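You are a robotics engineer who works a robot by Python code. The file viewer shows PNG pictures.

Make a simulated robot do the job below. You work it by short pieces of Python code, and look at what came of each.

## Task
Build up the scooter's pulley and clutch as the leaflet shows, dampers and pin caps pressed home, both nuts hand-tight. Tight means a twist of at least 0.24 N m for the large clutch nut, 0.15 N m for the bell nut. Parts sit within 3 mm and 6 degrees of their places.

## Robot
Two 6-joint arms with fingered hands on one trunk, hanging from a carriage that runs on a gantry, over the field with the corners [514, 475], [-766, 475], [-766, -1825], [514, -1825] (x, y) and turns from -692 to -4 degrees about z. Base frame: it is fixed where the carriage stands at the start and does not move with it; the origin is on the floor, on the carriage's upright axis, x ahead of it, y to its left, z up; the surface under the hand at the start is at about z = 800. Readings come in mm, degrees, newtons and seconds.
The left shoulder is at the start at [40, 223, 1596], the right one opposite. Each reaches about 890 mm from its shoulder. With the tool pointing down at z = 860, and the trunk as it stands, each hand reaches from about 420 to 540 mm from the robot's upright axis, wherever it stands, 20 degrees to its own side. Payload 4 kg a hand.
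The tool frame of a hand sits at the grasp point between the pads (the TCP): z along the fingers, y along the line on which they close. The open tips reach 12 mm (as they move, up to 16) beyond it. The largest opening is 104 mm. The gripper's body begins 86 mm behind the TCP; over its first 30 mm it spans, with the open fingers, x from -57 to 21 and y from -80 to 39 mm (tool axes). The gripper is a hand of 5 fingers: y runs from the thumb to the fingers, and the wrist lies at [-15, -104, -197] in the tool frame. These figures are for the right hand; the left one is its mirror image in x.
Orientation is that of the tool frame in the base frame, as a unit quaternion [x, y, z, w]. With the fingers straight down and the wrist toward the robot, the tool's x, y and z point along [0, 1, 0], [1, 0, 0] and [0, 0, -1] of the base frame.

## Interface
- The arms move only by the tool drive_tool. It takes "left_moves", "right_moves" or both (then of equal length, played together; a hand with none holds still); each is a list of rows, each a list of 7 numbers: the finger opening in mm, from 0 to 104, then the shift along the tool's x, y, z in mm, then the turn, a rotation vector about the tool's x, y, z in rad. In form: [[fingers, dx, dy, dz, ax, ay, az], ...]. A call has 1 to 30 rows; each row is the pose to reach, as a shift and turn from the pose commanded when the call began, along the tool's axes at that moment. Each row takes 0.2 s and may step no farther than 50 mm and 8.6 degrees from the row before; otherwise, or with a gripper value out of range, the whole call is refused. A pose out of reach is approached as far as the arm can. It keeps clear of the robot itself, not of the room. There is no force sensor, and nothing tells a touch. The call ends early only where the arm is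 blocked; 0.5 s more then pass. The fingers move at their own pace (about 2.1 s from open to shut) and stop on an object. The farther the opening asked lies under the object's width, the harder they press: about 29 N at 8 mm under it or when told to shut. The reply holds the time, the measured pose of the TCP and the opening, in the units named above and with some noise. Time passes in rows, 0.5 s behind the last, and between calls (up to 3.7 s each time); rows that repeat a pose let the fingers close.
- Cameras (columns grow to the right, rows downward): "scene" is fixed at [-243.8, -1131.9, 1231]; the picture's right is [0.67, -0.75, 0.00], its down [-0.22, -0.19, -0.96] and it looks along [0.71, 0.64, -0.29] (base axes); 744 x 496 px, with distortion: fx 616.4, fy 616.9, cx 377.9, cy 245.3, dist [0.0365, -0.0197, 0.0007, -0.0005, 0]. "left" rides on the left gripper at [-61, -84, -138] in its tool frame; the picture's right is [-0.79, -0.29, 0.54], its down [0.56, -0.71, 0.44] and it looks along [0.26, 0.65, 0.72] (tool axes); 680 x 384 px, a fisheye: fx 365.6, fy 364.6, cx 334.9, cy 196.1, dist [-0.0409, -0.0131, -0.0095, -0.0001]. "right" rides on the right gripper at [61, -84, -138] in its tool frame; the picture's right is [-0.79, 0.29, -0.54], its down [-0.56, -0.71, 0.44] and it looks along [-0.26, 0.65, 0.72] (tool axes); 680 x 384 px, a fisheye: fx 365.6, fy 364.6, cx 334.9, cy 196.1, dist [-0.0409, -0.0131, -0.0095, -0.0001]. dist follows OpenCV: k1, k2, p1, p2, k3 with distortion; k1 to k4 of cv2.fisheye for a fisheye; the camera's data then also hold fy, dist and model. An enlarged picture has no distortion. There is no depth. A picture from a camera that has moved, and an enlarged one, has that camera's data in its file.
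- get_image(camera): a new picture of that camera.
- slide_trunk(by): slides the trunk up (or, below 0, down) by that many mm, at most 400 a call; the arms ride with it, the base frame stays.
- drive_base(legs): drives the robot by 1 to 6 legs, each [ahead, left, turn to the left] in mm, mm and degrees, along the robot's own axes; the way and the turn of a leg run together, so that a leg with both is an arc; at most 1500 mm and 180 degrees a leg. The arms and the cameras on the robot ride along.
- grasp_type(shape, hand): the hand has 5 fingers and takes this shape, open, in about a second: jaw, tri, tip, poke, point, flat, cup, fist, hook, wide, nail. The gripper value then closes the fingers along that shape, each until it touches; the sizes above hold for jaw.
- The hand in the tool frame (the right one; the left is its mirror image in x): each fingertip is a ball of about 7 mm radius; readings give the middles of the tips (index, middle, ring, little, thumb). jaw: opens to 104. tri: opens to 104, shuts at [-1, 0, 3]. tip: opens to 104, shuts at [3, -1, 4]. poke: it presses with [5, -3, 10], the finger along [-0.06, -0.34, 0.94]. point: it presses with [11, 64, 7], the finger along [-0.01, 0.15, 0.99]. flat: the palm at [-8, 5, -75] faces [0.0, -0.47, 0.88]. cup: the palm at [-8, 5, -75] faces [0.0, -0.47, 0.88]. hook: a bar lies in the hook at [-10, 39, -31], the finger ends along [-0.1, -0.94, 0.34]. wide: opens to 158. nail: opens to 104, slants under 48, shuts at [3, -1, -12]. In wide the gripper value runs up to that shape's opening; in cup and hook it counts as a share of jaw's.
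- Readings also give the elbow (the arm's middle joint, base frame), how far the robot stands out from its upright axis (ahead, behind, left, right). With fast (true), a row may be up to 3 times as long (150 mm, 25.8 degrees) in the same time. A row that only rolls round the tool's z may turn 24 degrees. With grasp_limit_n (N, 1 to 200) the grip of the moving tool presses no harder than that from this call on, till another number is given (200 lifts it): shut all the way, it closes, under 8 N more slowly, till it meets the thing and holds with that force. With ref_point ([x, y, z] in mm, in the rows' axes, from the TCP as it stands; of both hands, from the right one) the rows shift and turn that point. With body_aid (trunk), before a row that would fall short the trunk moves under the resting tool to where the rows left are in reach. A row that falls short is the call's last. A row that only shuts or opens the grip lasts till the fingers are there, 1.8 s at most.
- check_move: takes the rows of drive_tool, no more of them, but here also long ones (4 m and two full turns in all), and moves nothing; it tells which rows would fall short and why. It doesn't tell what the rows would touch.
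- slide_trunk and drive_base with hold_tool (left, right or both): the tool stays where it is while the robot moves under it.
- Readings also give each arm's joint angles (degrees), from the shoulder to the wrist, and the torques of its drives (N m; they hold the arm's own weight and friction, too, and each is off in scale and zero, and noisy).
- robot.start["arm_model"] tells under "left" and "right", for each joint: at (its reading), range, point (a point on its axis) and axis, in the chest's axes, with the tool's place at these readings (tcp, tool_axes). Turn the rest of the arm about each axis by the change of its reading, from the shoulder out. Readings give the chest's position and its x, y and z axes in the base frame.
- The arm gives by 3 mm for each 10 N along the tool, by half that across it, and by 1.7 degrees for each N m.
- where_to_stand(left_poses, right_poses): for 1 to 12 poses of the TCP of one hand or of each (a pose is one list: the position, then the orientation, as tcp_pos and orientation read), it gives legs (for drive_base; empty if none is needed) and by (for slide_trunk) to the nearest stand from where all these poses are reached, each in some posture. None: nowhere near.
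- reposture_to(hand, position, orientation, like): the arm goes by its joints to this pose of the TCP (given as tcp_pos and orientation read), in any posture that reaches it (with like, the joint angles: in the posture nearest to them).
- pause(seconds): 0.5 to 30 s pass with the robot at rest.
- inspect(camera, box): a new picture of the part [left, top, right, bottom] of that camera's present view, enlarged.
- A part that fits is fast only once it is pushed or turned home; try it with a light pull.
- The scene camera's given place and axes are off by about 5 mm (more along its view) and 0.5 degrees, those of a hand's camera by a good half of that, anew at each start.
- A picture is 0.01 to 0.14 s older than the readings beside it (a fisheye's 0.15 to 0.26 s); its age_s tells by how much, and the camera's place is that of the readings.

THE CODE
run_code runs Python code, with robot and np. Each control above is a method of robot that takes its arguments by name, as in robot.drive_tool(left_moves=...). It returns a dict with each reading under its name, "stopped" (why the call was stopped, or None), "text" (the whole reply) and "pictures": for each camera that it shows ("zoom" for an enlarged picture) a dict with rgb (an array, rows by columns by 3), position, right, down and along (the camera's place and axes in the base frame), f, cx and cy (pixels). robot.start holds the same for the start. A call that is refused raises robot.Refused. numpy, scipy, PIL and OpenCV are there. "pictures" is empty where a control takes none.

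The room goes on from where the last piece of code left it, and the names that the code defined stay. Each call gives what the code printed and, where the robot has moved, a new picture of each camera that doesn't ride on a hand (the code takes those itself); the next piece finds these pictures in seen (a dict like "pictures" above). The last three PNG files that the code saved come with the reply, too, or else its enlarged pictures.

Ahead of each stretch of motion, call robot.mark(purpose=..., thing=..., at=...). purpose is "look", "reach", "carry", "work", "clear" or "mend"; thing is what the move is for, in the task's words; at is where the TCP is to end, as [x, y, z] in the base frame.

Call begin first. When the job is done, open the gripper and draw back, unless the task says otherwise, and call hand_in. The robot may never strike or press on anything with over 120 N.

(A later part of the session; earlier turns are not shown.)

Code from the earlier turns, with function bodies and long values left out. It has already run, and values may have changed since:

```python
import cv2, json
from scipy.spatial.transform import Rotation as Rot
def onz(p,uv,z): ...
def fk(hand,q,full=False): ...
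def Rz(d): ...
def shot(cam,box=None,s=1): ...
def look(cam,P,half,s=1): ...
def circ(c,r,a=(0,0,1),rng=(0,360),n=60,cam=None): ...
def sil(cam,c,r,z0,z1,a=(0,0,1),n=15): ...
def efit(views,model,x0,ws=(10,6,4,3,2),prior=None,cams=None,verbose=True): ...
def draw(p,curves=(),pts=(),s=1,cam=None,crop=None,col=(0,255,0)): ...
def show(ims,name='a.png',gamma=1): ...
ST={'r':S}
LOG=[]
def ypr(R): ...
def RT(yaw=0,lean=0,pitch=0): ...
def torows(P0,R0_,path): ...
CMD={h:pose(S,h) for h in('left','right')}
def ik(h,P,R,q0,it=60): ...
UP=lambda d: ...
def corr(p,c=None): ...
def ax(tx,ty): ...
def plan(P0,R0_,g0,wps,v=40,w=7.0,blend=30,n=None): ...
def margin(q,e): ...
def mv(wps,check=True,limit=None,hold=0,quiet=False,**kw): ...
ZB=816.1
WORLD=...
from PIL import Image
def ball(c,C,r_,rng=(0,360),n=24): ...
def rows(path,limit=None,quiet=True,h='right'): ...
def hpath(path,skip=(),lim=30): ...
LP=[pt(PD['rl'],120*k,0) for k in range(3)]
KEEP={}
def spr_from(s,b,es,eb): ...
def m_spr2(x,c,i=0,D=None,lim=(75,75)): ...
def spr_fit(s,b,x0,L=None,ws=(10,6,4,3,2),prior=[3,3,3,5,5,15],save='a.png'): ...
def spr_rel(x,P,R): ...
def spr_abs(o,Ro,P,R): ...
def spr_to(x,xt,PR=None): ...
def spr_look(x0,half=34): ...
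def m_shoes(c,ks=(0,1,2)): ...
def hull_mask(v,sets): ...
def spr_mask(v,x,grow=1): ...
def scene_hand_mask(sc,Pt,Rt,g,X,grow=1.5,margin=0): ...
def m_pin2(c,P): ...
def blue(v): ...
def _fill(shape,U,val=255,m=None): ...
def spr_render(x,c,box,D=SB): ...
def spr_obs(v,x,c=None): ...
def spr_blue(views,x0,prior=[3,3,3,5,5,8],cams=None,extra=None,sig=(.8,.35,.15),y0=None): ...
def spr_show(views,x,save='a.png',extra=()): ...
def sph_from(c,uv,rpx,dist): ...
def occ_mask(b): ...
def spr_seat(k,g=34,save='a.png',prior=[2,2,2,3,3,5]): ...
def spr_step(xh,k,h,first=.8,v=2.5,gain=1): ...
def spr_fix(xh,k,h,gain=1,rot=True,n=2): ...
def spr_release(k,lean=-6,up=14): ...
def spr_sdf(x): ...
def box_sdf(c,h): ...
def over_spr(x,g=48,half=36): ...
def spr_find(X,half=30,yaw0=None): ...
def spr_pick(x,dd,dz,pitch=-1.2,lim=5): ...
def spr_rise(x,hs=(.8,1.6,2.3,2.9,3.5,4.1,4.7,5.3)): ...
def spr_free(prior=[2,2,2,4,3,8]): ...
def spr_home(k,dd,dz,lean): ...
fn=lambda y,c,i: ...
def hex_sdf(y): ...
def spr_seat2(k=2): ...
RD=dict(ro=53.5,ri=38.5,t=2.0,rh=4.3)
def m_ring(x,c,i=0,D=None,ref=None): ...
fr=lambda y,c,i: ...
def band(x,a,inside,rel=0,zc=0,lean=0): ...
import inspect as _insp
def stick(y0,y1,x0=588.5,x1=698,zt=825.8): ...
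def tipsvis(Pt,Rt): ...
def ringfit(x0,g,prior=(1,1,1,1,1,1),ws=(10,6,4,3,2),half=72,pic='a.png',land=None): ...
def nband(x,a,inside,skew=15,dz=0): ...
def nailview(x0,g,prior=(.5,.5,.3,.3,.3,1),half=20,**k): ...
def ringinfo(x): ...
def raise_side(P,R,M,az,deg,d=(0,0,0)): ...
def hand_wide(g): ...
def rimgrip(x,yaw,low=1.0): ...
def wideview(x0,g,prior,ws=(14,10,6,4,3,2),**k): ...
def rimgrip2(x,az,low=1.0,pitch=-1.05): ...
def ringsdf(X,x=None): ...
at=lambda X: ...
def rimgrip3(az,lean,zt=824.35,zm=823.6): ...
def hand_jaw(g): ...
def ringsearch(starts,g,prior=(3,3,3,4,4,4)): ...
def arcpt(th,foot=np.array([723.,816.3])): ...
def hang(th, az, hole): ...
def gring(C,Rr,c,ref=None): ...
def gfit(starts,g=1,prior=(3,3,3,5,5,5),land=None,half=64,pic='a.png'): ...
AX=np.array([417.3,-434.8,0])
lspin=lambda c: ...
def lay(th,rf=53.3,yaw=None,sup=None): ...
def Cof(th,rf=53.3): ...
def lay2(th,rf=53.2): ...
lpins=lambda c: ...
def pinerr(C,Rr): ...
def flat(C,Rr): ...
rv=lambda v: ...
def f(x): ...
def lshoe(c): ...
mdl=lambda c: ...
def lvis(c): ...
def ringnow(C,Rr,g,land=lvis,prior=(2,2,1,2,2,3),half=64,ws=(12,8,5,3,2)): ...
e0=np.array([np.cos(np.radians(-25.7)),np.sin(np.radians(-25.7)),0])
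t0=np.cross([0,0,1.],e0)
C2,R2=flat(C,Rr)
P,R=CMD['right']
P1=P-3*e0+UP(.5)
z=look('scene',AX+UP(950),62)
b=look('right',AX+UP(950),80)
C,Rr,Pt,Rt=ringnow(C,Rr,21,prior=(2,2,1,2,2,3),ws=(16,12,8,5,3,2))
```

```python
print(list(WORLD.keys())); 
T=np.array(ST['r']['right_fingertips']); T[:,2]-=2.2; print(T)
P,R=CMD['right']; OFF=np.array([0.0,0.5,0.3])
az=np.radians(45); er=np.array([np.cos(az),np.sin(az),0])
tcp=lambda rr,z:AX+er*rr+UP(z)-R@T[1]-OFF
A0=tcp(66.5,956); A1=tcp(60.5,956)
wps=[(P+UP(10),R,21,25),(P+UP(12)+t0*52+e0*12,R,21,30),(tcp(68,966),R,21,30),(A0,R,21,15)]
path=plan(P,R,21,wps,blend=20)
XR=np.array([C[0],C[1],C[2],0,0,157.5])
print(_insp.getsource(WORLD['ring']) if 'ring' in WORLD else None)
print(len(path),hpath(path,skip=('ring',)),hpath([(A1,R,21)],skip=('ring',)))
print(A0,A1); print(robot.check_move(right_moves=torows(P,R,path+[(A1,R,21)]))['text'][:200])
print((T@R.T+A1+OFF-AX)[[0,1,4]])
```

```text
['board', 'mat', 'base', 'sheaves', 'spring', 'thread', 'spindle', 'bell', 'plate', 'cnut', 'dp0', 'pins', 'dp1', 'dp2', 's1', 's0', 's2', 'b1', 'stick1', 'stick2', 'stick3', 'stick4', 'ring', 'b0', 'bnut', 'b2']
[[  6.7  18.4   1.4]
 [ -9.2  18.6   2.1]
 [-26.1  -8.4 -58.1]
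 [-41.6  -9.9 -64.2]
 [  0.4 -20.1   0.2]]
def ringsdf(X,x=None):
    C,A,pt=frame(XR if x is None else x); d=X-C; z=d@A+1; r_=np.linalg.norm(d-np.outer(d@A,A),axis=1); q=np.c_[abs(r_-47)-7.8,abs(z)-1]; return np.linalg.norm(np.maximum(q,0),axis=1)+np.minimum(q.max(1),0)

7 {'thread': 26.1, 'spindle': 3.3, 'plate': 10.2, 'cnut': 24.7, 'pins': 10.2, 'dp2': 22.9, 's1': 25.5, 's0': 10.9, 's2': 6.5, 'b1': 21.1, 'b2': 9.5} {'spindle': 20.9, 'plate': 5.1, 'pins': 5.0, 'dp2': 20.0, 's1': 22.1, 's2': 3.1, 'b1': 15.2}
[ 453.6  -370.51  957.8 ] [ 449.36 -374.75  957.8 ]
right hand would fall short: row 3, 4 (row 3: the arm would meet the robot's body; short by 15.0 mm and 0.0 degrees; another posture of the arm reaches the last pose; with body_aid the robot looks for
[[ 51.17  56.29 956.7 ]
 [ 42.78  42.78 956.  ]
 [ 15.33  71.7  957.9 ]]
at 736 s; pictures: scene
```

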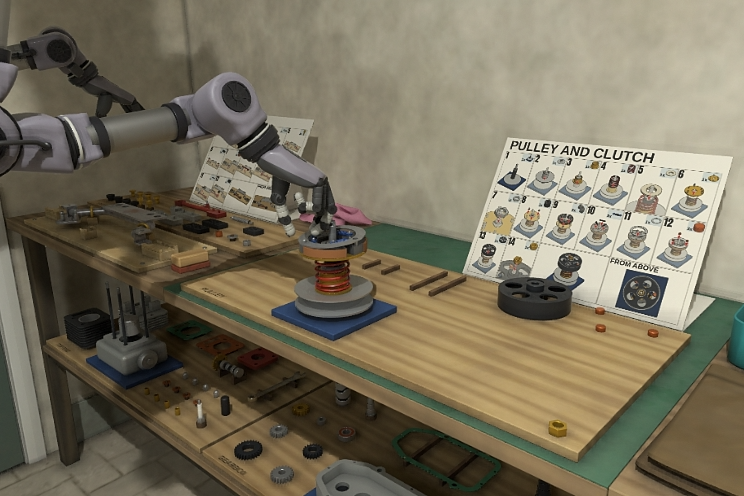

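```python
XR=np.r_[C,0,0,157.5]
A=Rr[:,2]
for yaw in(-32.6,-25,-18):
  for azd in (45,35,25):
    R1=RT(yaw); er=np.array([np.cos(np.radians(azd)),np.sin(np.radians(azd)),0])
    tcp=lambda rr,z:AX+er*rr+UP(z)-R1@T[1]-OFF
    wps=[(P+UP(12),R,21,25),(P+UP(20)+t0*30+e0*22,RT(yaw),21,30),(tcp(67,972),R1,21,30),(tcp(66.5,956.5),R1,21,15)]
    path=plan(P,R,21,wps,blend=20)
    tx=robot.check_move(right_moves=torows(P,R,path+[(tcp(60.5,956.5),R1,21)]))['text'][:90]
    q=(T@R1.T+tcp(60.5,956.5)+OFF-AX)[[0,1,4]]
    print(yaw,azd,hpath(path,skip=('ring',),lim=8),np.linalg.norm(q[:,:2],axis=1),tx)
```

```text
-32.6 45 {'spindle': 3.6, 's2': 6.9} [76.07 60.5  73.34] every row is in reach
right fingertips at the last pose, as now bent (base frame): [[469.0
-32.6 35 {'spindle': 3.7, 'plate': 7.4, 'pins': 7.4, 's2': 6.7} [75.38 60.5  67.38] every row is in reach
right fingertips at the last pose, as now bent (base frame): [[476.0
-32.6 25 {'spindle': 3.9, 's2': 6.5} [74.33 60.5  61.01] every row is in reach
right fingertips at the last pose, as now bent (base frame): [[481.0
-25 45 {'spindle': 3.5, 's2': 6.8} [75.58 60.5  68.85] every row is in reach
right fingertips at the last pose, as now bent (base frame): [[467.0
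-25 35 {'spindle': 3.6, 'plate': 7.3, 'pins': 7.3, 's2': 6.6} [74.61 60.5  62.57] every row is in reach
right fingertips at the last pose, as now bent (base frame): [[474.0
-25 25 {'spindle': 3.8, 's2': 4.2} [73.29 60.5  55.95] every row is in reach
right fingertips at the last pose, as now bent (base frame): [[479.0
-18 45 {'spindle': 3.4, 's2': 6.7} [74.94 60.5  64.49] every row is in reach
right fingertips at the last pose, as now bent (base frame): [[465.0
-18 35 {'spindle': 3.5, 'plate': 7.3, 'pins': 7.2, 's2': 5.3} [73.72 60.5  57.96] every row is in reach
right fingertips at the last pose, as now bent (base frame): [[472.0
-18 25 {'spindle': 3.6, 's2': 2.1} [72.16 60.5  51.16] every row is in reach
right fingertips at the last pose, as now bent (base frame): [[477.0
at 736 s; pictures: scene
```

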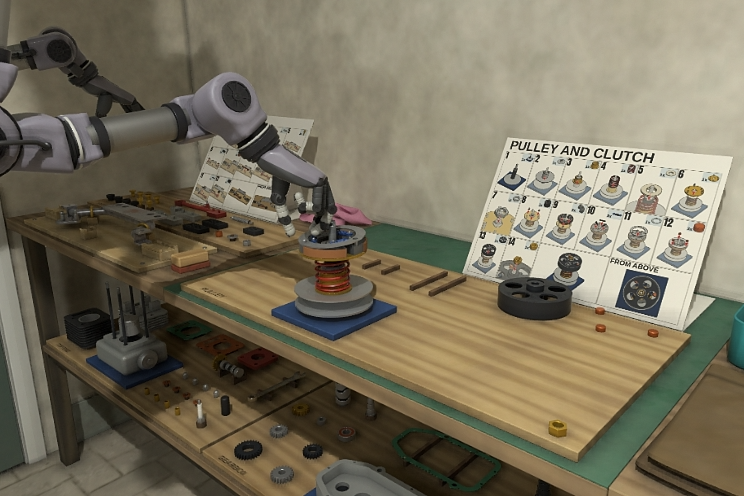

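```python
R1=RT(-28); azd=45; er=np.array([np.cos(np.radians(azd)),np.sin(np.radians(azd)),0])
tcp=lambda rr,z:AX+er*rr+UP(z)-R1@T[1]-OFF
wps=[(P+UP(13),R,21,25),(P+UP(22)+t0*32+e0*21,R1,21,30),(tcp(68,972),R1,21,30),(tcp(67,956.5),R1,21,15)]
print(hpath(plan(P,R,21,wps,blend=20),skip=('ring',),lim=8))
robot.mark(purpose='reach',thing='retainer ring',at=[float(v) for v in wps[-1][0]])
r=mv(wps,blend=20)
C,Rr,Pt,Rt=ringnow(C,Rr,21,prior=(1,1,1,1,1,2)); TT=tipsvis(Pt,Rt); d=TT[1]-C; print('middle',TT[1],'r',np.linalg.norm(d-Rr[:,2]*(d@Rr[:,2])),'z',d@Rr[:,2]+1)
z=look('scene',TT[1],25); show(draw(z,[ball(corr(z),TT[k],7) for k in(0,1,4)]),'b.png',1)
```

```text
{'spindle': 4.1, 's2': 7.2}
t=737.8  [ 454.3 -370.3  959.2] ypr [-27.99  -0.06  -0.1 ] | -cmd [1.73 0.77 0.9 ] [-0.1  -0.06  0.01] w 19.6 q [ -8 -10   0 105 -27 -63  28] cz 1471.5
fit [ 417.89 -433.02  953.56   -0.02    0.02   -0.05    0.      0.      0.      1.72    0.42    0.07] ['82% in, med 0.21', '13% in, med 0.63']
true-cmd [-0.61  1.35  2.91] C [ 417.89 -433.02  953.56] tilt 5.5 toward 154.2
  hole 0 pin 0 [-0.  -0.8] bottom z 947.1
  hole 1 pin 1 [3.4 2. ] bottom z 954.0
  hole 2 pin 2 [-0.8  3.9] bottom z 953.6
middle [ 462.77 -387.72  960.07] r 63.94101419628166 z 5.50063353946746
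at 738 s; pictures: scene, a.png, b.png
```

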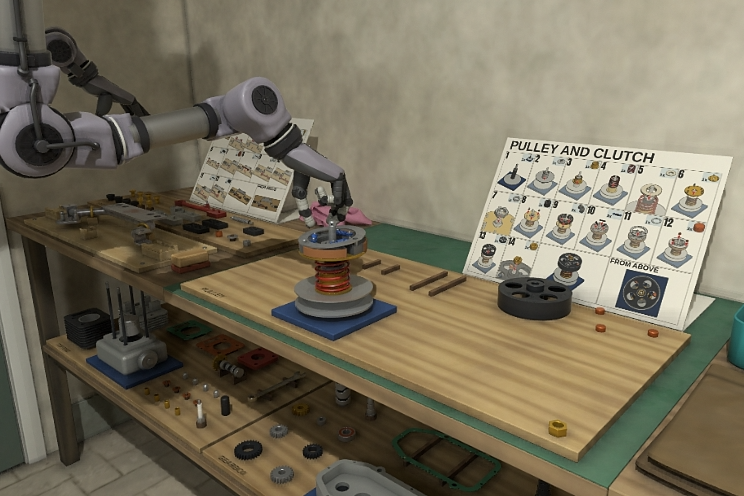

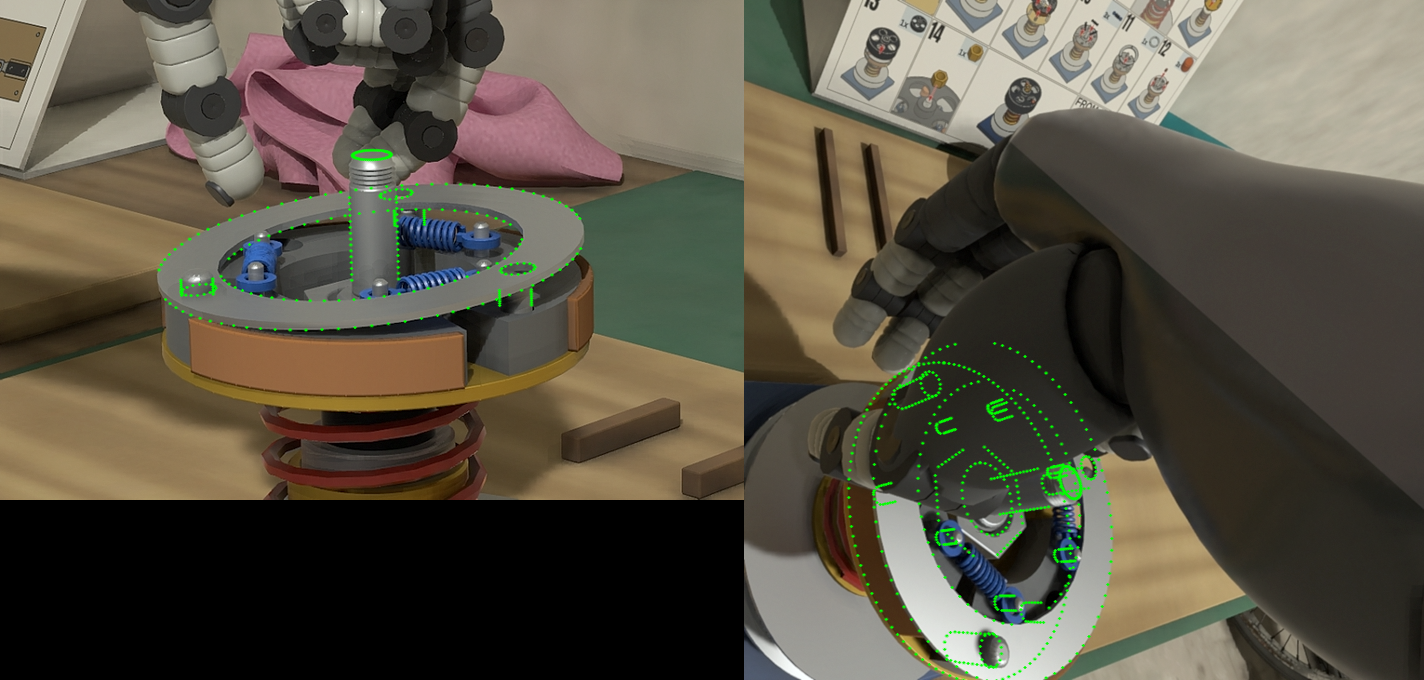

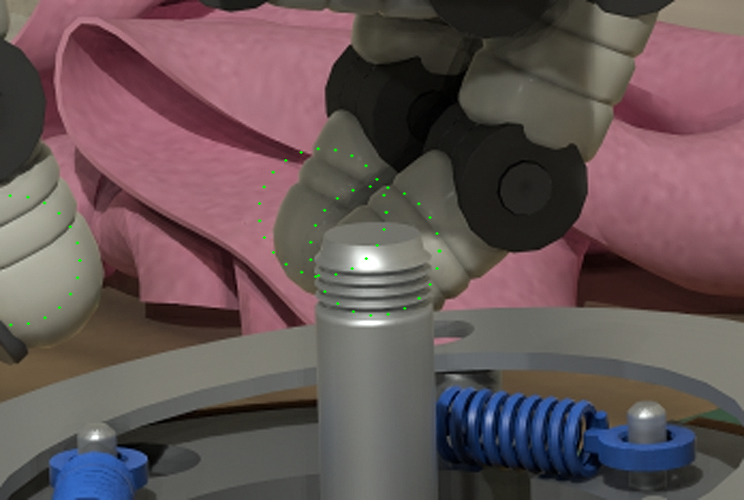

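```python
P,R=CMD['right']
path=[(P+UP(-2)-er*1.0,R,21)]+[(P+UP(-2.2)-er*s,R,21) for s in np.linspace(1.8,5.4,7)]
robot.mark(purpose='work',thing='retainer ring',at=[float(v) for v in path[-1][0]])
r=rows(path,limit=6,quiet=False)
z=look('scene',AX+UP(950),52); show(z,'a.png',1.5)
```

```text
t=739.7  [ 449.7 -374.8  957.9] ypr [-27.99  -0.02  -0.26] | -cmd [0.95 0.09 1.8 ] [-0.14 -0.22  0.01] w 19.3 q [ -9  -9   0 106 -26 -63  28] cz 1471.5
at 740 s; pictures: scene, a.png
```

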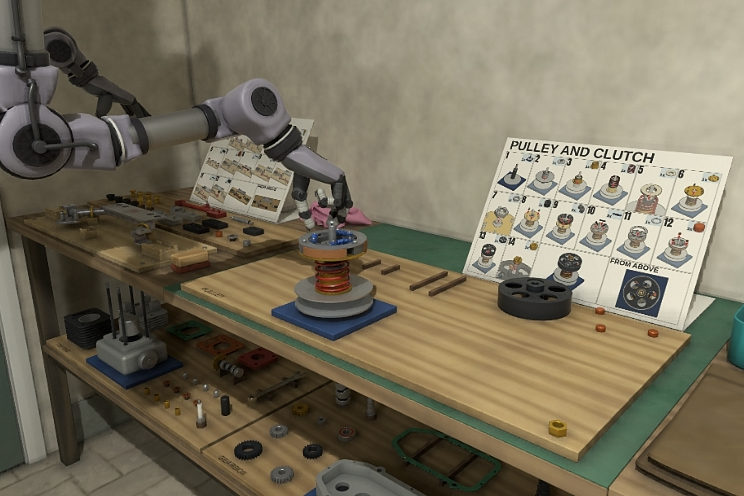

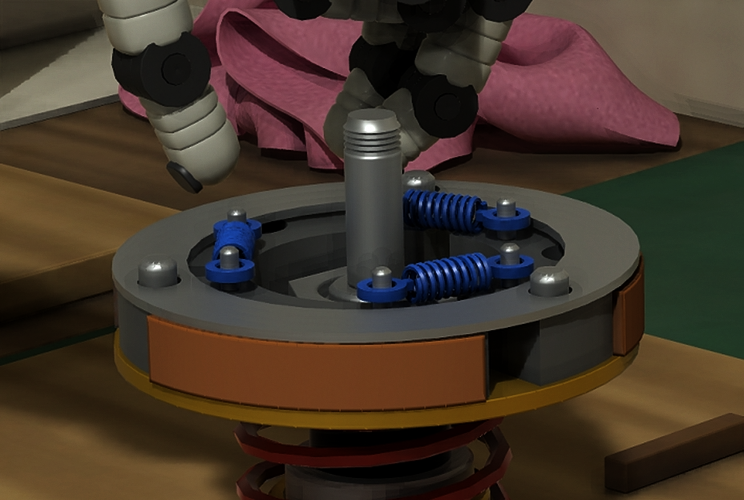

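```python
sc=look('scene',AX+UP(948),58); RD.pop('a0',None); RD.pop('a1',None)
x0=np.r_[AX[:2],948.7,0,0,154.3]
XR=efit([sc],lambda x,c,i:m_ring(x,c,i,ref=x0),x0,prior=(1,1,2,1,1,2),ws=(6,4,3,2)); ringinfo(XR)
caps0=[(718,-768),(657,-796),(693,-863)]
zs=[look('scene',np.r_[c,820],14) for c in caps0]
show(zs,'a.png',.62)
zl=shot('scene',[615,205,705,265]); zl2=shot('scene',[470,235,680,320]); show([zl,zl2],'b.png',1)
show([KEEP['cap_h1'],KEEP['cap_h2']],'c.png',1)
```

```text
fit [ 417.27 -435.27  949.36   -0.98    0.02  154.39] ['83% in, med 0.29']
tilt 1.0 low side 179 lowest 946.4 holes (bottom): [array([ 374.9, -414.9,  946.6]), array([ 420.9, -482.2,  947.4]), array([ 456.1, -408.7,  948. ])]
at 740 s; pictures: b.png, c.png
```

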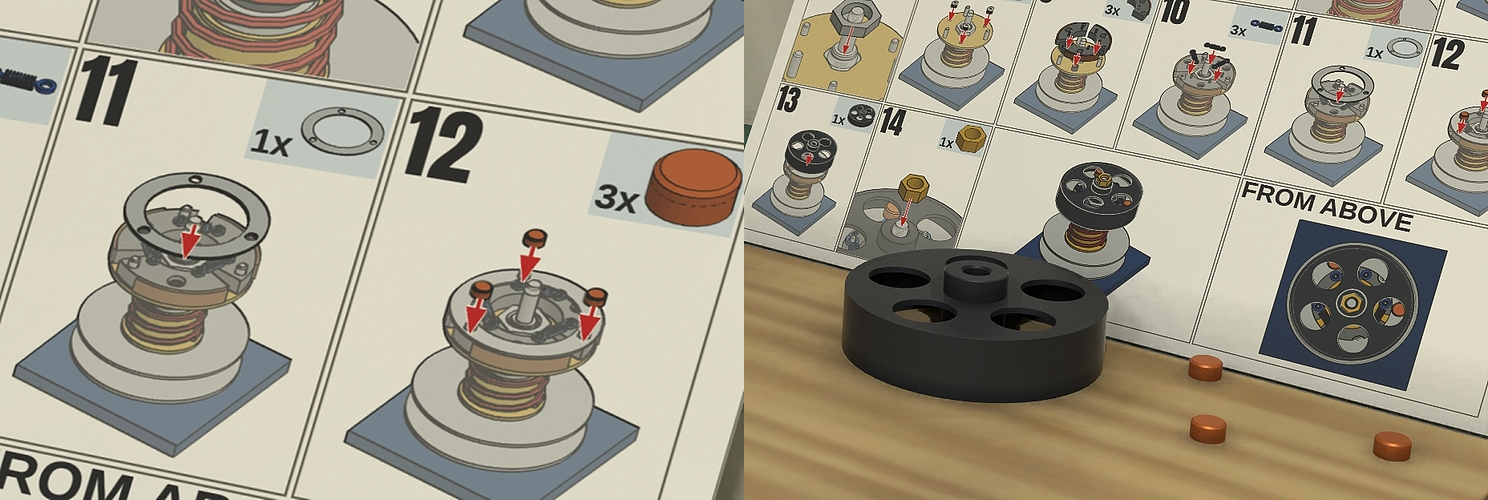

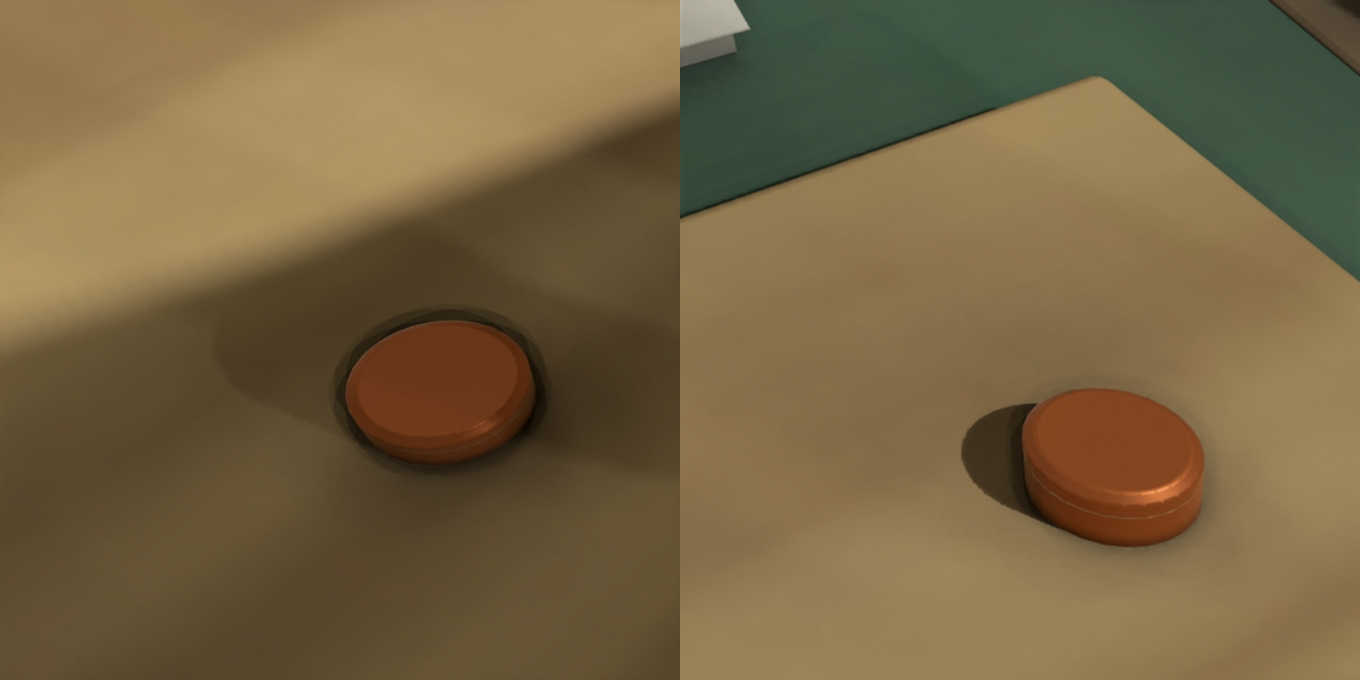

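```python
zs=[look('scene',LP[k]*[1,1,0]+UP(949),14) for k in range(3)]
show(zs,'a.png',.66)
b=look('right',AX+UP(950),75); show([look('scene',AX+UP(945),45),b],'b.png',1)
```

```text
at 740 s; pictures: b.png
```

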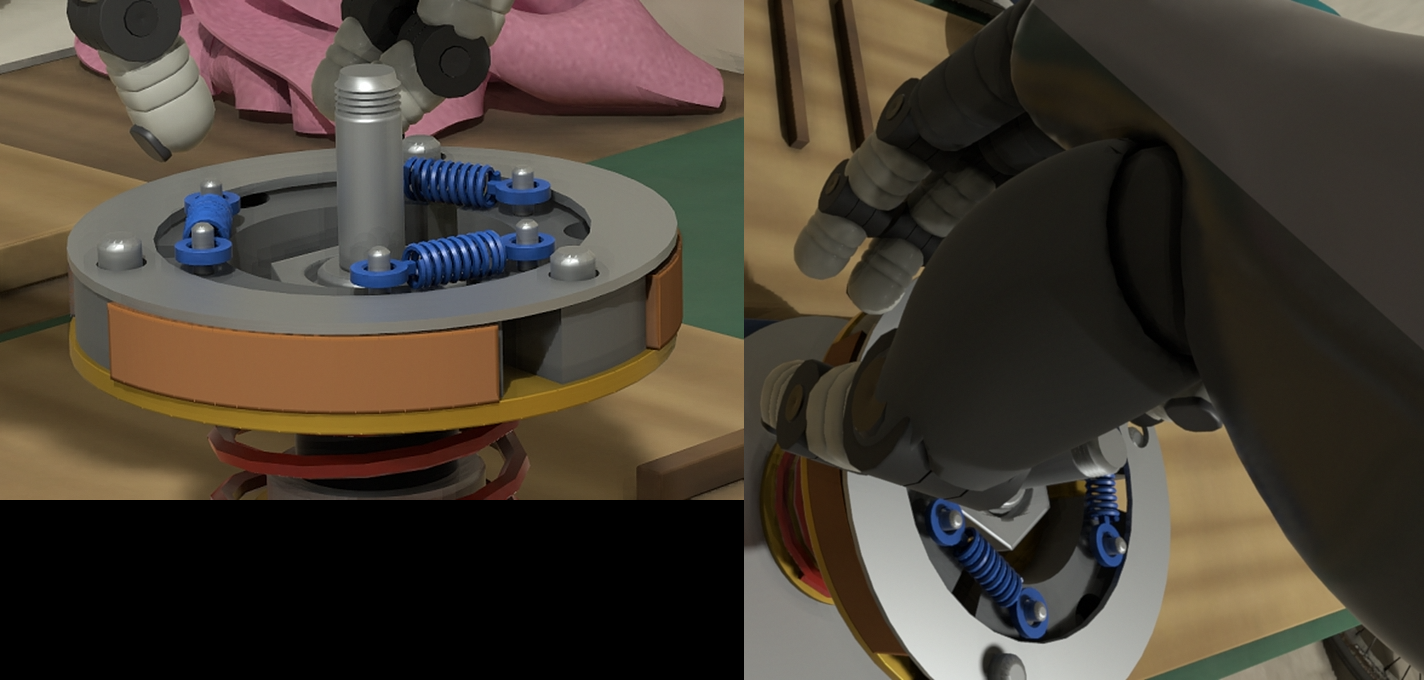

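```python
show([zs[0],zs[1]],'a.png',1); show([zs[2],look('scene',AX+np.array([45,-22,948]),16)],'b.png',1)
x1=np.r_[AX[:2],948.7,0,0,154.3]
z=look('scene',AX+UP(948),45); show(draw(z,m_ring(x1,corr(z))),'c.png',2)
```

```text
at 740 s; pictures: a.png, b.png, c.png
```

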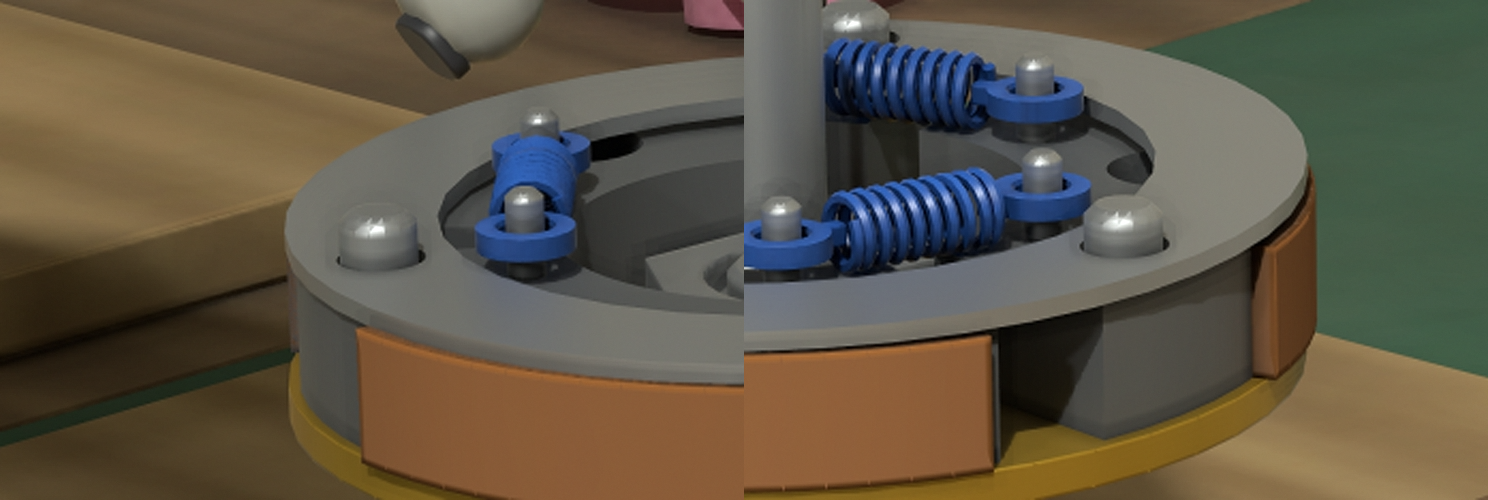

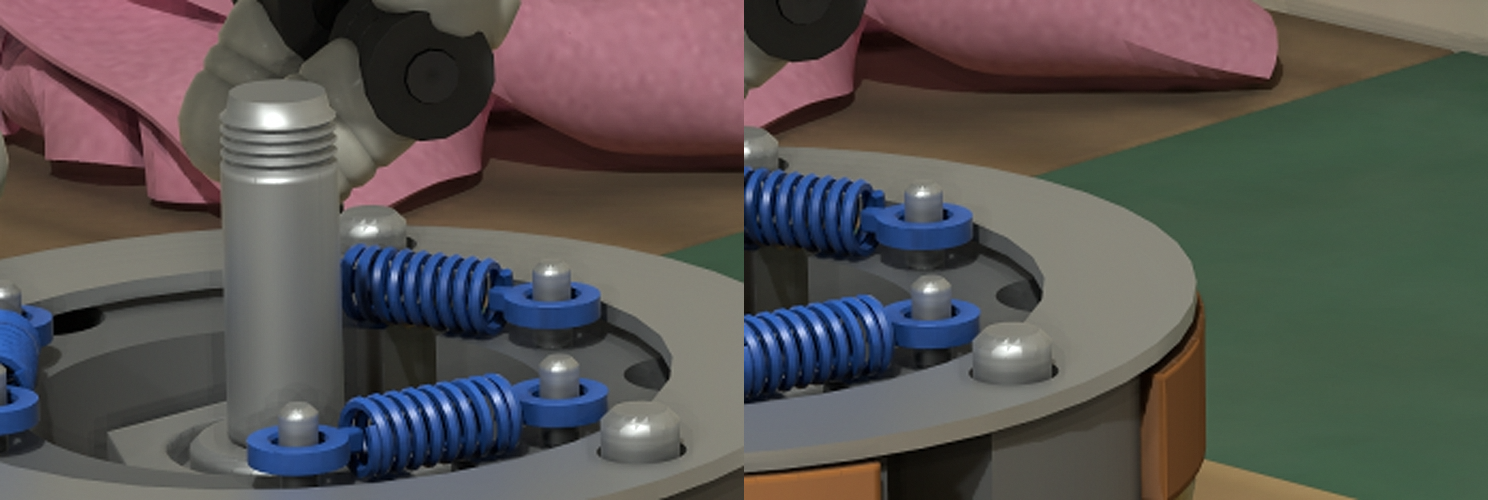

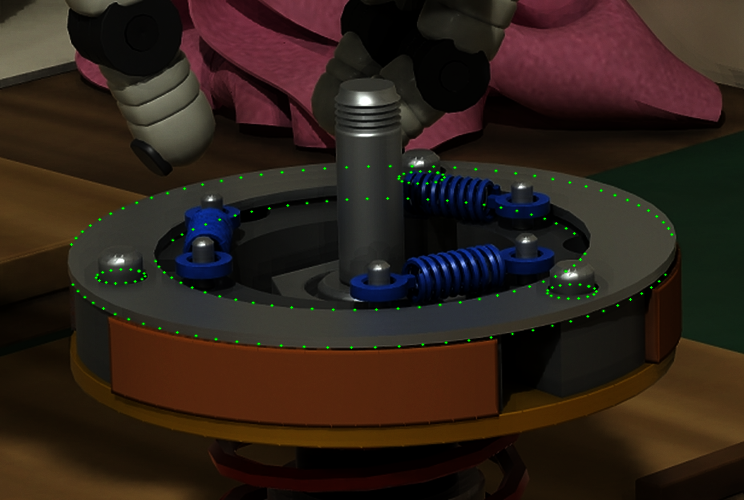

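```python
def orange(p):
    I=p['rgb'].astype(float); m=(I[...,0]>1.55*I[...,1])&(I[...,0]>70)&(I[...,1]>1.1*I[...,2]); n,l,s,c=cv2.connectedComponentsWithStats(m.astype(np.uint8)); k=1+np.argmax(s[1:,4]); return c[k],s[k]
caps0=[(718,-768),(657,-796),(693,-863)]
zs=[look('scene',np.r_[c,820],18) for c in caps0]
CP=[]
for z in zs:
    uv,s=orange(z); X=onz(corr(z),uv,ZB+4); X=np.array(X).ravel(); CP.append(X); d=np.linalg.norm(X-corr(z)['position']); print(X,s[2:4]*d/z['f'])
for k in('cap_h1','cap_h2'):
    z=KEEP[k]; uv,s=orange(z); X=np.array(onz(corr(z),uv,ZB+4)).ravel(); d=np.linalg.norm(X-corr(z)['position']); print(k,X,s[2:4]*d/z['f'],d)
show(zs,'a.png'); Image.open('a.png').resize((1488,333)).save('a.png')
```

```text
[ 714.86 -765.98  820.1 ] [17.27 13.52]
[ 649.09 -794.88  820.1 ] [17.41 13.88]
[ 684.24 -861.93  820.1 ] [18.57 14.47]
cap_h1 [ 649.84 -791.81  820.1 ] [29.87 21.84] 178.1333027331011
cap_h2 [ 684.22 -858.56  820.1 ] [24.34 21.13] 211.3793468409471
at 740 s; pictures: a.png
```

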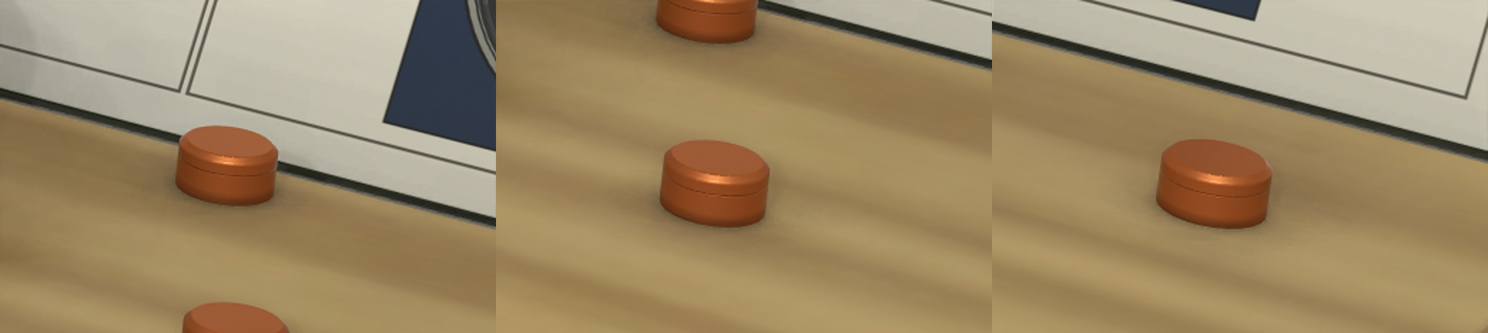

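```python
def m_cap(x,c,i=0,r_=7.0,H=8.0,ch=1.0,bottom=True):
    "x: middle of the top face (+ tilts)"
    A=ax(*x[3:5]) if len(x)>4 else np.array([0,0,1.]); C=np.array(x[:3],float); e=c['position']-C; el=np.degrees(np.arcsin(e@A/np.linalg.norm(e)))
    o=[circ(C-A*ch,r_,A,rng=(80,110),cam=c,n=4),circ(C-A*ch,r_,A,rng=(250,280),cam=c,n=4)]+sil(c,C,r_,-H+.8,-ch-.3,A,n=6)
    o.append(circ(C,r_-ch,A,rng=(135,225),cam=c,n=10) if el<45 else circ(C-A*ch,r_,A,rng=(120,240),cam=c,n=10))
    if bottom: o.append(circ(C-A*(H-.3),r_-.1,A,rng=(-75,75),cam=c,n=14))
    return o
out=[]
for j,hk in((1,'cap_h1'),(2,'cap_h2'),(0,None)):
    vs=[zs[j]]+([KEEP[hk]] if hk else [])
    # separate xy for the hand view, common size
    def mdl(x,c,i): return m_cap(np.r_[x[:2]+(x[4:6] if i else 0),ZB+x[3]],c,r_=x[2],H=x[3])
    x=efit(vs,mdl,np.r_[CP[j][:2],7,8,0.4,3.2],ws=(14,8,5,3,2),prior=(5,5,2,2,3,3)); CP[j]=np.r_[x[:2],ZB+x[3]]
    out+=[draw(v,mdl(x,corr(v),i))[100:500,200:600] for i,v in enumerate(vs)]
show(out[:4],'a.png')
```

```text
fit [ 649.17 -794.83    7.48    8.23   -0.01    3.02] ['100% in, med 0.19', '97% in, med 0.27']
fit [ 684.26 -861.9     7.45    8.25   -0.17    3.31] ['90% in, med 0.17', '95% in, med 0.22']
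fit [ 714.97 -765.93    7.45    8.27    0.4     3.2 ] ['97% in, med 0.17']
at 740 s; pictures: a.png
```

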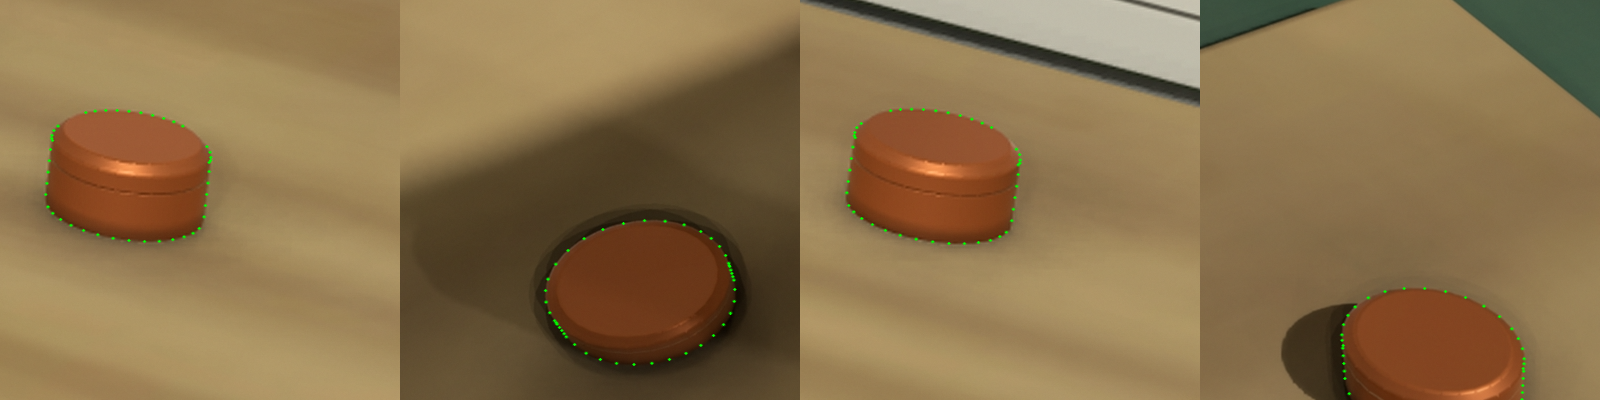

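```python
print(ST['r']['robot x, y, heading']); print([k for k in ST['r'].keys()])
pq=lambda P,R:[float(v) for v in np.r_[P,Rot.from_matrix(R).as_quat()]]
for yc,yp in((-40,0),(-40,40),(-20,60),(-60,-20),(0,30),(-40,80)):
    poses=[pq(np.r_[c[:2],826],RT(yc)) for c in CP]+[pq(np.r_[l[:2],960],RT(yp)) for l in LP]
    t=robot.where_to_stand(right_poses=poses); print(yc,yp,t['text'][:200])
```

```text
[29.4, -102.4, -0.2]
['stopped', 'text', 'clock', 'left_tcp_pos', 'left_orientation', 'left_grip_width', 'left_shape', 'left_fingertips', 'left_joint angles', 'left_joint torques', 'left_elbow', 'right_tcp_pos', 'right_orientation', 'right_grip_width', 'right_shape', 'right_fingertips', 'right_joint angles', 'right_joint torques', 'right_elbow', "right joints allow a turn about the tool's z of", 'trunk travel left (down, up)', 'robot x, y, heading', 'stands out', 'chest position', 'chest axes', 'pictures']
-40 0 legs: None
by: None
-40 40 legs: [[150.0, -75.0, 0.0]]
by: -600.0
-20 60 legs: [[225.0, -150.0, 0.0]]
by: -100.0
-60 -20 legs: None
by: None
0 30 legs: None
by: None
-40 80 legs: [[225.0, -225.0, 0.0]]
by: -100.0
at 740 s; pictures: scene
```

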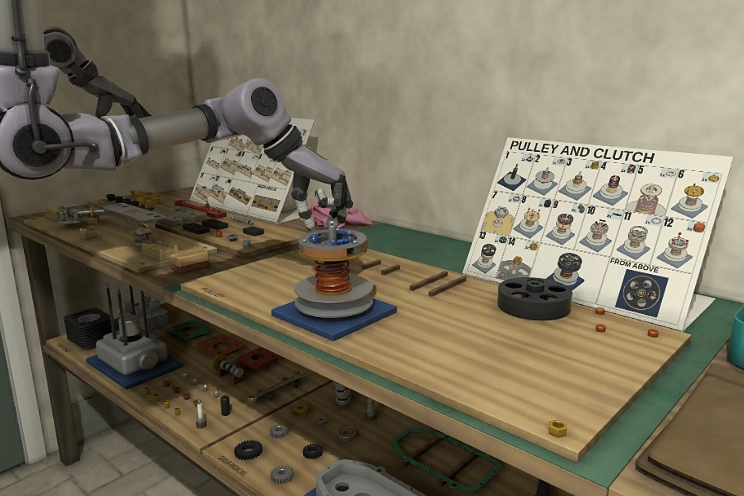

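```python
am=robot.start['arm_model']['right']; print([(j.get('range')) for j in am['joints']] if 'joints' in am else am)
print(ST['r']['chest position'],ST['r']['stands out'],ST['r']['trunk travel left (down, up)'],ST['r']['left_tcp_pos'],ST['r']['right_elbow'])
Q=np.array([l['right_joint angles'] for l in LOG if 'right_joint angles' in l]); E=np.array([np.array(l['right_elbow'])-np.array(l['chest position']) for l in LOG if 'right_joint angles' in l])
print(Q.min(0),Q.max(0)); i=np.argsort(Q[:,1])[:5]; print(Q[i],E[i]); print(E.max(0))
```

```text
{'at': [-45.42, 64.15, 0.0, 124.84, 10.96, -38.67, 55.35], 'range': [[-66.0, 170.0], [-23.0, 147.0], [0.0, 0.0], [2.0, 144.0], [-164.0, 164.0], [-115.0, 115.0], [-172.0, 172.0]], 'point': [[40.0, -152.3, 0.0], [40.0, -223.0, 0.0], [7.9, -315.9, -31.6], [-45.6, -532.7, -126.9], [33.3, -504.2, -187.3], [232.7, -431.8, -242.4], [265.8, -431.8, -286.3]], 'axis': [[0.0, -1.0, 0.0], [-0.7019, 0.0, 0.7123], [0.0, 0.0, 0.0], [0.641, -0.436, 0.6317], [0.7535, 0.5141, -0.4098], [0.6571, -0.5685, 0.495], [0.6018, 0.0001, -0.7986]], 'slides': [False, False, False, False, False, False, False], 'tcp': [337.1, -416.8, -439.6], 'tool_axes': [[-0.0002, 1.0, 0.0], [1.0, 0.0002, 0.0], [0.0, 0.0, -1.0]]}
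[29.0, -99.3, 1471.5] [478.0, 94.0, 509.0, 338.0] [-645.0, 155.0] [428.0, 258.5, 1052.5] [43.5, -266.6, 1130.8]
[ -45.4  -11.3    0.    25.6  -54.3 -113.2 -147.2] [ 31.3  64.1   0.  127.6 112.8 -17.6 153.3]
[[  9.4 -11.3   0.   79.5   6.6 -55.9 -28.5]
 [  9.5 -11.3   0.   79.5   6.5 -56.  -28.5]
 [ -8.3  -9.9   0.  105.2 -26.6 -63.2  28.3]
 [ -9.   -9.1   0.  105.6 -25.9 -63.   28.5]
 [-16.7  -8.4   0.  119.3  13.6 -67.2 -46.7]] [[ 124.9 -154.6 -328.1]
 [ 127.1 -158.3 -326.6]
 [  20.  -166.  -340.1]
 [  14.5 -167.3 -340.7]
 [ -29.5 -172.1 -335. ]]
[ 246.7 -154.6 -130.2]
at 740 s; pictures: none, as the robot has not moved
```

```python
qn=np.array(ST['r']['right_joint angles']); print(fk('right',qn,True)[2][3],np.array(ST['r']['right_elbow'])-ST['r']['chest position'])
def score(P,R,ch,q0=None):
    yaw=ypr(R)[0]; d=P-ch; az=np.degrees(np.arctan2(d[1]+223,d[0]-40))
    q,e=ik('right',P-np.array(ch,float),R,[0,20,0,90,0,-60,np.clip(az-yaw,-150,150)] if q0 is None else q0,40)
    if e>1: return -99,q
    el=fk('right',q,True)[2][3]; return min(margin(q,e),(-el[1]-165)/2),q
res=[]
for bx in (60,100,140,180):
  for by in (-220,-270,-320,-370):
    for cz in (1380,1430):
        ch=np.array([bx,by,cz]); sc_=[max((score(np.r_[c[:2],826],RT(y),ch)[0],y) for y in(-50,-25,0)) for c in CP]
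        sp=[max((score(np.r_[l[:2],965],RT(y),ch)[0],y) for y in(20,45,70,95)) for l in LP]
        res.append((min(s[0] for s in sc_+sp),bx,by,cz,[(int(a),b) for a,b in sc_],[(int(a),b) for a,b in sp]))
for r_ in sorted(res,reverse=True)[:12]: print(r_)
```

```text
[  16.77 -168.58 -340.36] [  14.5 -167.3 -340.7]
(np.float64(0.4775256220015933), 140, -220, 1380, [(30, -25), (40, -50), (6, -50)], [(0, 95), (9, 95), (7, 70)])
(np.float64(-9.272272484777332), 100, -270, 1380, [(23, -25), (39, -50), (0, -25)], [(-9, 70), (7, 70), (-3, 70)])
(np.float64(-10.217767583158306), 180, -270, 1430, [(32, -50), (37, -50), (25, -50)], [(-10, 70), (9, 95), (-8, 70)])
(-99, 180, -220, 1430, [(23, -50), (32, -50), (-99, 0)], [(3, 95), (11, 95), (9, 70)])
(-99, 180, -220, 1380, [(40, -50), (42, -50), (30, -50)], [(-99, 95), (4, 95), (1, 70)])
(-99, 180, -270, 1380, [(39, -50), (46, -50), (38, -50)], [(-99, 95), (1, 95), (-17, 70)])
(-99, 180, -320, 1430, [(33, -50), (38, -50), (32, -50)], [(-99, 95), (5, 70), (-99, 95)])
(-99, 180, -320, 1380, [(39, 0), (40, -25), (43, -50)], [(-99, 95), (-99, 95), (-99, 95)])
(-99, 180, -370, 1430, [(33, 0), (34, -25), (37, -50)], [(-99, 95), (-99, 95), (-99, 95)])
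(-99, 180, -370, 1380, [(39, 0), (40, 0), (40, -50)], [(-99, 95), (-99, 95), (-99, 95)])
(-99, 140, -220, 1430, [(-99, 0), (27, -50), (-99, 0)], [(8, 95), (17, 95), (14, 70)])
(-99, 140, -270, 1430, [(21, -25), (34, -50), (-99, 0)], [(-6, 70), (9, 70), (-3, 70)])
at 740 s; pictures: none, as the robot has not moved
```

```python
import itertools
BX=range(20,221,40); BY=range(-100,-341,-40); CZ=(1370,1420,1470)
YP={0:(40,65,90),1:(-10,10,32),2:(-50,-25,95,120)}; YC=(-55,-30,-5)
SC={}
for bx,by,cz in itertools.product(BX,BY,CZ):
    ch=np.array([bx,by,cz])
    SC[bx,by,cz]=([max((score(np.r_[c[:2],826],RT(y),ch)[0],y) for y in YC) for c in CP],[max((score(np.r_[LP[k][:2],968],RT(y),ch)[0],y) for y in YP[k]) for k in range(3)])
for cz in CZ:
    print('cz',cz,'  rows by, cols bx',list(BX))
    for by in BY: print(by,' | '.join(' '.join('%3d'%max(s[0],-9) for s in SC[bx,by,cz][0])+' /'+' '.join('%3d'%max(s[0],-9) for s in SC[bx,by,cz][1]) for bx in BX))
```

```text
cz 1370   rows by, cols bx [20, 60, 100, 140, 180, 220]
-100  -9  -9  -9 / 23  20  21 |  -9  -9  -9 / 16  13  16 |  -9  -9  -9 / 11   7  17 |  -9   0  -9 / -9  -9  17 |  -1  28  -9 / -9  -9  11 |  28  33  -9 / -9  -9   9
-140  -9  -9  -9 / 16  17   2 |  -9  -9  -9 / 13  11   5 |  -9  -9  -9 /  7   5  10 |  -9  28  -9 /  1   0  14 |  28  37  -9 / -9  -9   8 |  39  38  18 / -9  -9   6
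-180  -9  -9  -9 / 11  14  -9 |  -9  -9  -9 / 10   8   0 |  -9  26  -9 /  4   3   3 |  23  37  -9 / -9  -9   7 |  35  42  18 / -9  -9   5 |  44  43  33 / -9  -9  -9
-220  -9  -9  -9 / 10  13  -9 |  -9  18  -9 /  4   6  -9 |  10  33  -9 /  3   1  -9 |  32  44  16 / -9  -9  -9 |  42  46  32 / -9  -9  -9 |  46  47  39 / -9  -9  -9
-260  -9  -9  -9 /  5  13  -9 |  -9  30  -9 /  2   6  -9 |  24  39   6 / -9   0  -9 |  36  44  30 / -9  -9  -9 |  40  46  41 / -9  -9  -9 |  42  49  43 / -9  -9  -9
-300  -9  18  -9 / -9  -3  -9 |   4  35  -9 / -9  -9  -9 |  33  39  26 / -9  -9  -9 |  39  41  36 / -9  -9  -9 |  41  42  45 / -9  -9  -9 |  43  44  48 / -9  -9  -9
-340  -9  28  -9 / -9  -9  -9 |  19  37  13 / -9  -9  -9 |  36  40  34 / -9  -9  -9 |  40  41  41 / -9  -9  -9 |  42  43  43 / -9  -9  -9 |  42  44  45 / -9  -9  -9
cz 1420   rows by, cols bx [20, 60, 100, 140, 180, 220]
-100  -9  -9  -9 / 22  27  21 |  -9  -9  -9 / 23  21  21 |  -9  -9  -9 / 17  16  17 |  -9  -9  -9 / 12  11  23 |  -9  -9  -9 / -9   4  17 |  -9  22  -9 / -9  -9  15
-140  -9  -9  -9 / 19  23   6 |  -9  -9  -9 / 19  18   8 |  -9  -9  -9 / 13  13  11 |  -9  -9  -9 /  8  12  17 |  -9  22  -9 /  4   7  14 |  21  29  -9 / -9   5   9
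-180  -9  -9  -9 / 17  21   3 |  -9  -9  -9 / 14  15   4 |  -9  -9  -9 / 11  10   6 |  -9  21  -9 /  6   7   9 |  21  31  -9 /  1   4  12 |  32  34  11 / -9   2   7
-220  -9  -9  -9 / 17  19   2 |  -9  -9  -9 / 11  14   1 |  -9  17  -9 /  8   8   1 |  10  30  -9 /  5   4   1 |  28  36  11 /  0   1   3 |  37  38  28 / -9  -9   6
-260  -9  -9  -9 / 10  19   1 |  -9  -2  -9 /  7  13  -9 |  -9  27  -9 /  3   8  -9 |  24  37   0 /  1   3  -9 |  33  40  25 /  1   0  -9 |  40  42  33 / -9  -9  -9
-300  -9  -9  -9 / -9   1  -3 |  -9  19  -9 / -9  -3  -9 |   7  29  -9 / -9  -7  -9 |  28  38  22 / -9  -9  -9 |  34  39  34 / -9  -9  -9 |  36  41  38 / -9  -9  -9
-340  -9  -9  -9 / -9  -9  -9 |  -9  27  -9 / -9  -9  -9 |  21  33  13 / -9  -9  -9 |  30  34  28 / -9  -9  -9 |  34  36  39 / -9  -9  -9 |  36  36  42 / -9  -9  -9
cz 1470   rows by, cols bx [20, 60, 100, 140, 180, 220]
-100  -9  -9  -9 / 30  34  21 |  -9  -9  -9 / 27  29  21 |  -9  -9  -9 / 25  24  21 |  -9  -9  -9 / 20  20  22 |  -9  -9  -9 / 16  15  25 |  -9  -9  -9 / 12   6  20
-140  -9  -9  -9 / 27  31  10 |  -9  -9  -9 / 22  25  11 |  -9  -9  -9 / 21  21  14 |  -9  -9  -9 / 16  17  17 |  -9  -9  -9 / 12  15  22 |  -9  11  -9 /  9  11  17
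-180  -9  -9  -9 / 25  29   9 |  -9  -9  -9 / 20  23   9 |  -9  -9  -9 / 19  19  10 |  -9  -9  -9 / 14  15  12 |  -9  11  -9 / 10  13  15 |  11  21  -9 /  7  11  15
-220  -9  -9  -9 / 25  27   8 |  -9  -9  -9 / 19  22   7 |  -9  -9  -9 / 14  17   7 |  -9   6  -9 / 13  13   7 |  -9  23  -9 /  9  10   9 |  21  27  -9 /  6   8  11
-260  -9  -9  -9 / 13  24   8 |  -9  -9  -9 / 11  21   6 |  -9  -9  -9 /  9  16   5 |  -9  20  -9 /  9  12   4 |  17  29  -9 / 10   8   4 |  28  31  16 /  6   6   5
-300  -9  -9  -9 / -6   5   0 |  -9  -9  -9 / -9   2  -4 |  -9  12  -9 / -9   0  -9 |  -7  24  -9 / -9  -3  -9 |  21  33  13 / -9  -6  -9 |  33  35  26 / -9  -7  -9
-340  -9  -9  -9 / -9  -9  -9 |  -9  -9  -9 / -9  -9  -9 |  -9  20  -9 / -9  -9  -9 |  17  30   3 / -9  -9  -9 |  23  34  21 / -9  -9  -9 |  30  35  30 / -9  -9  -9
at 740 s; pictures: none, as the robot has not moved
```

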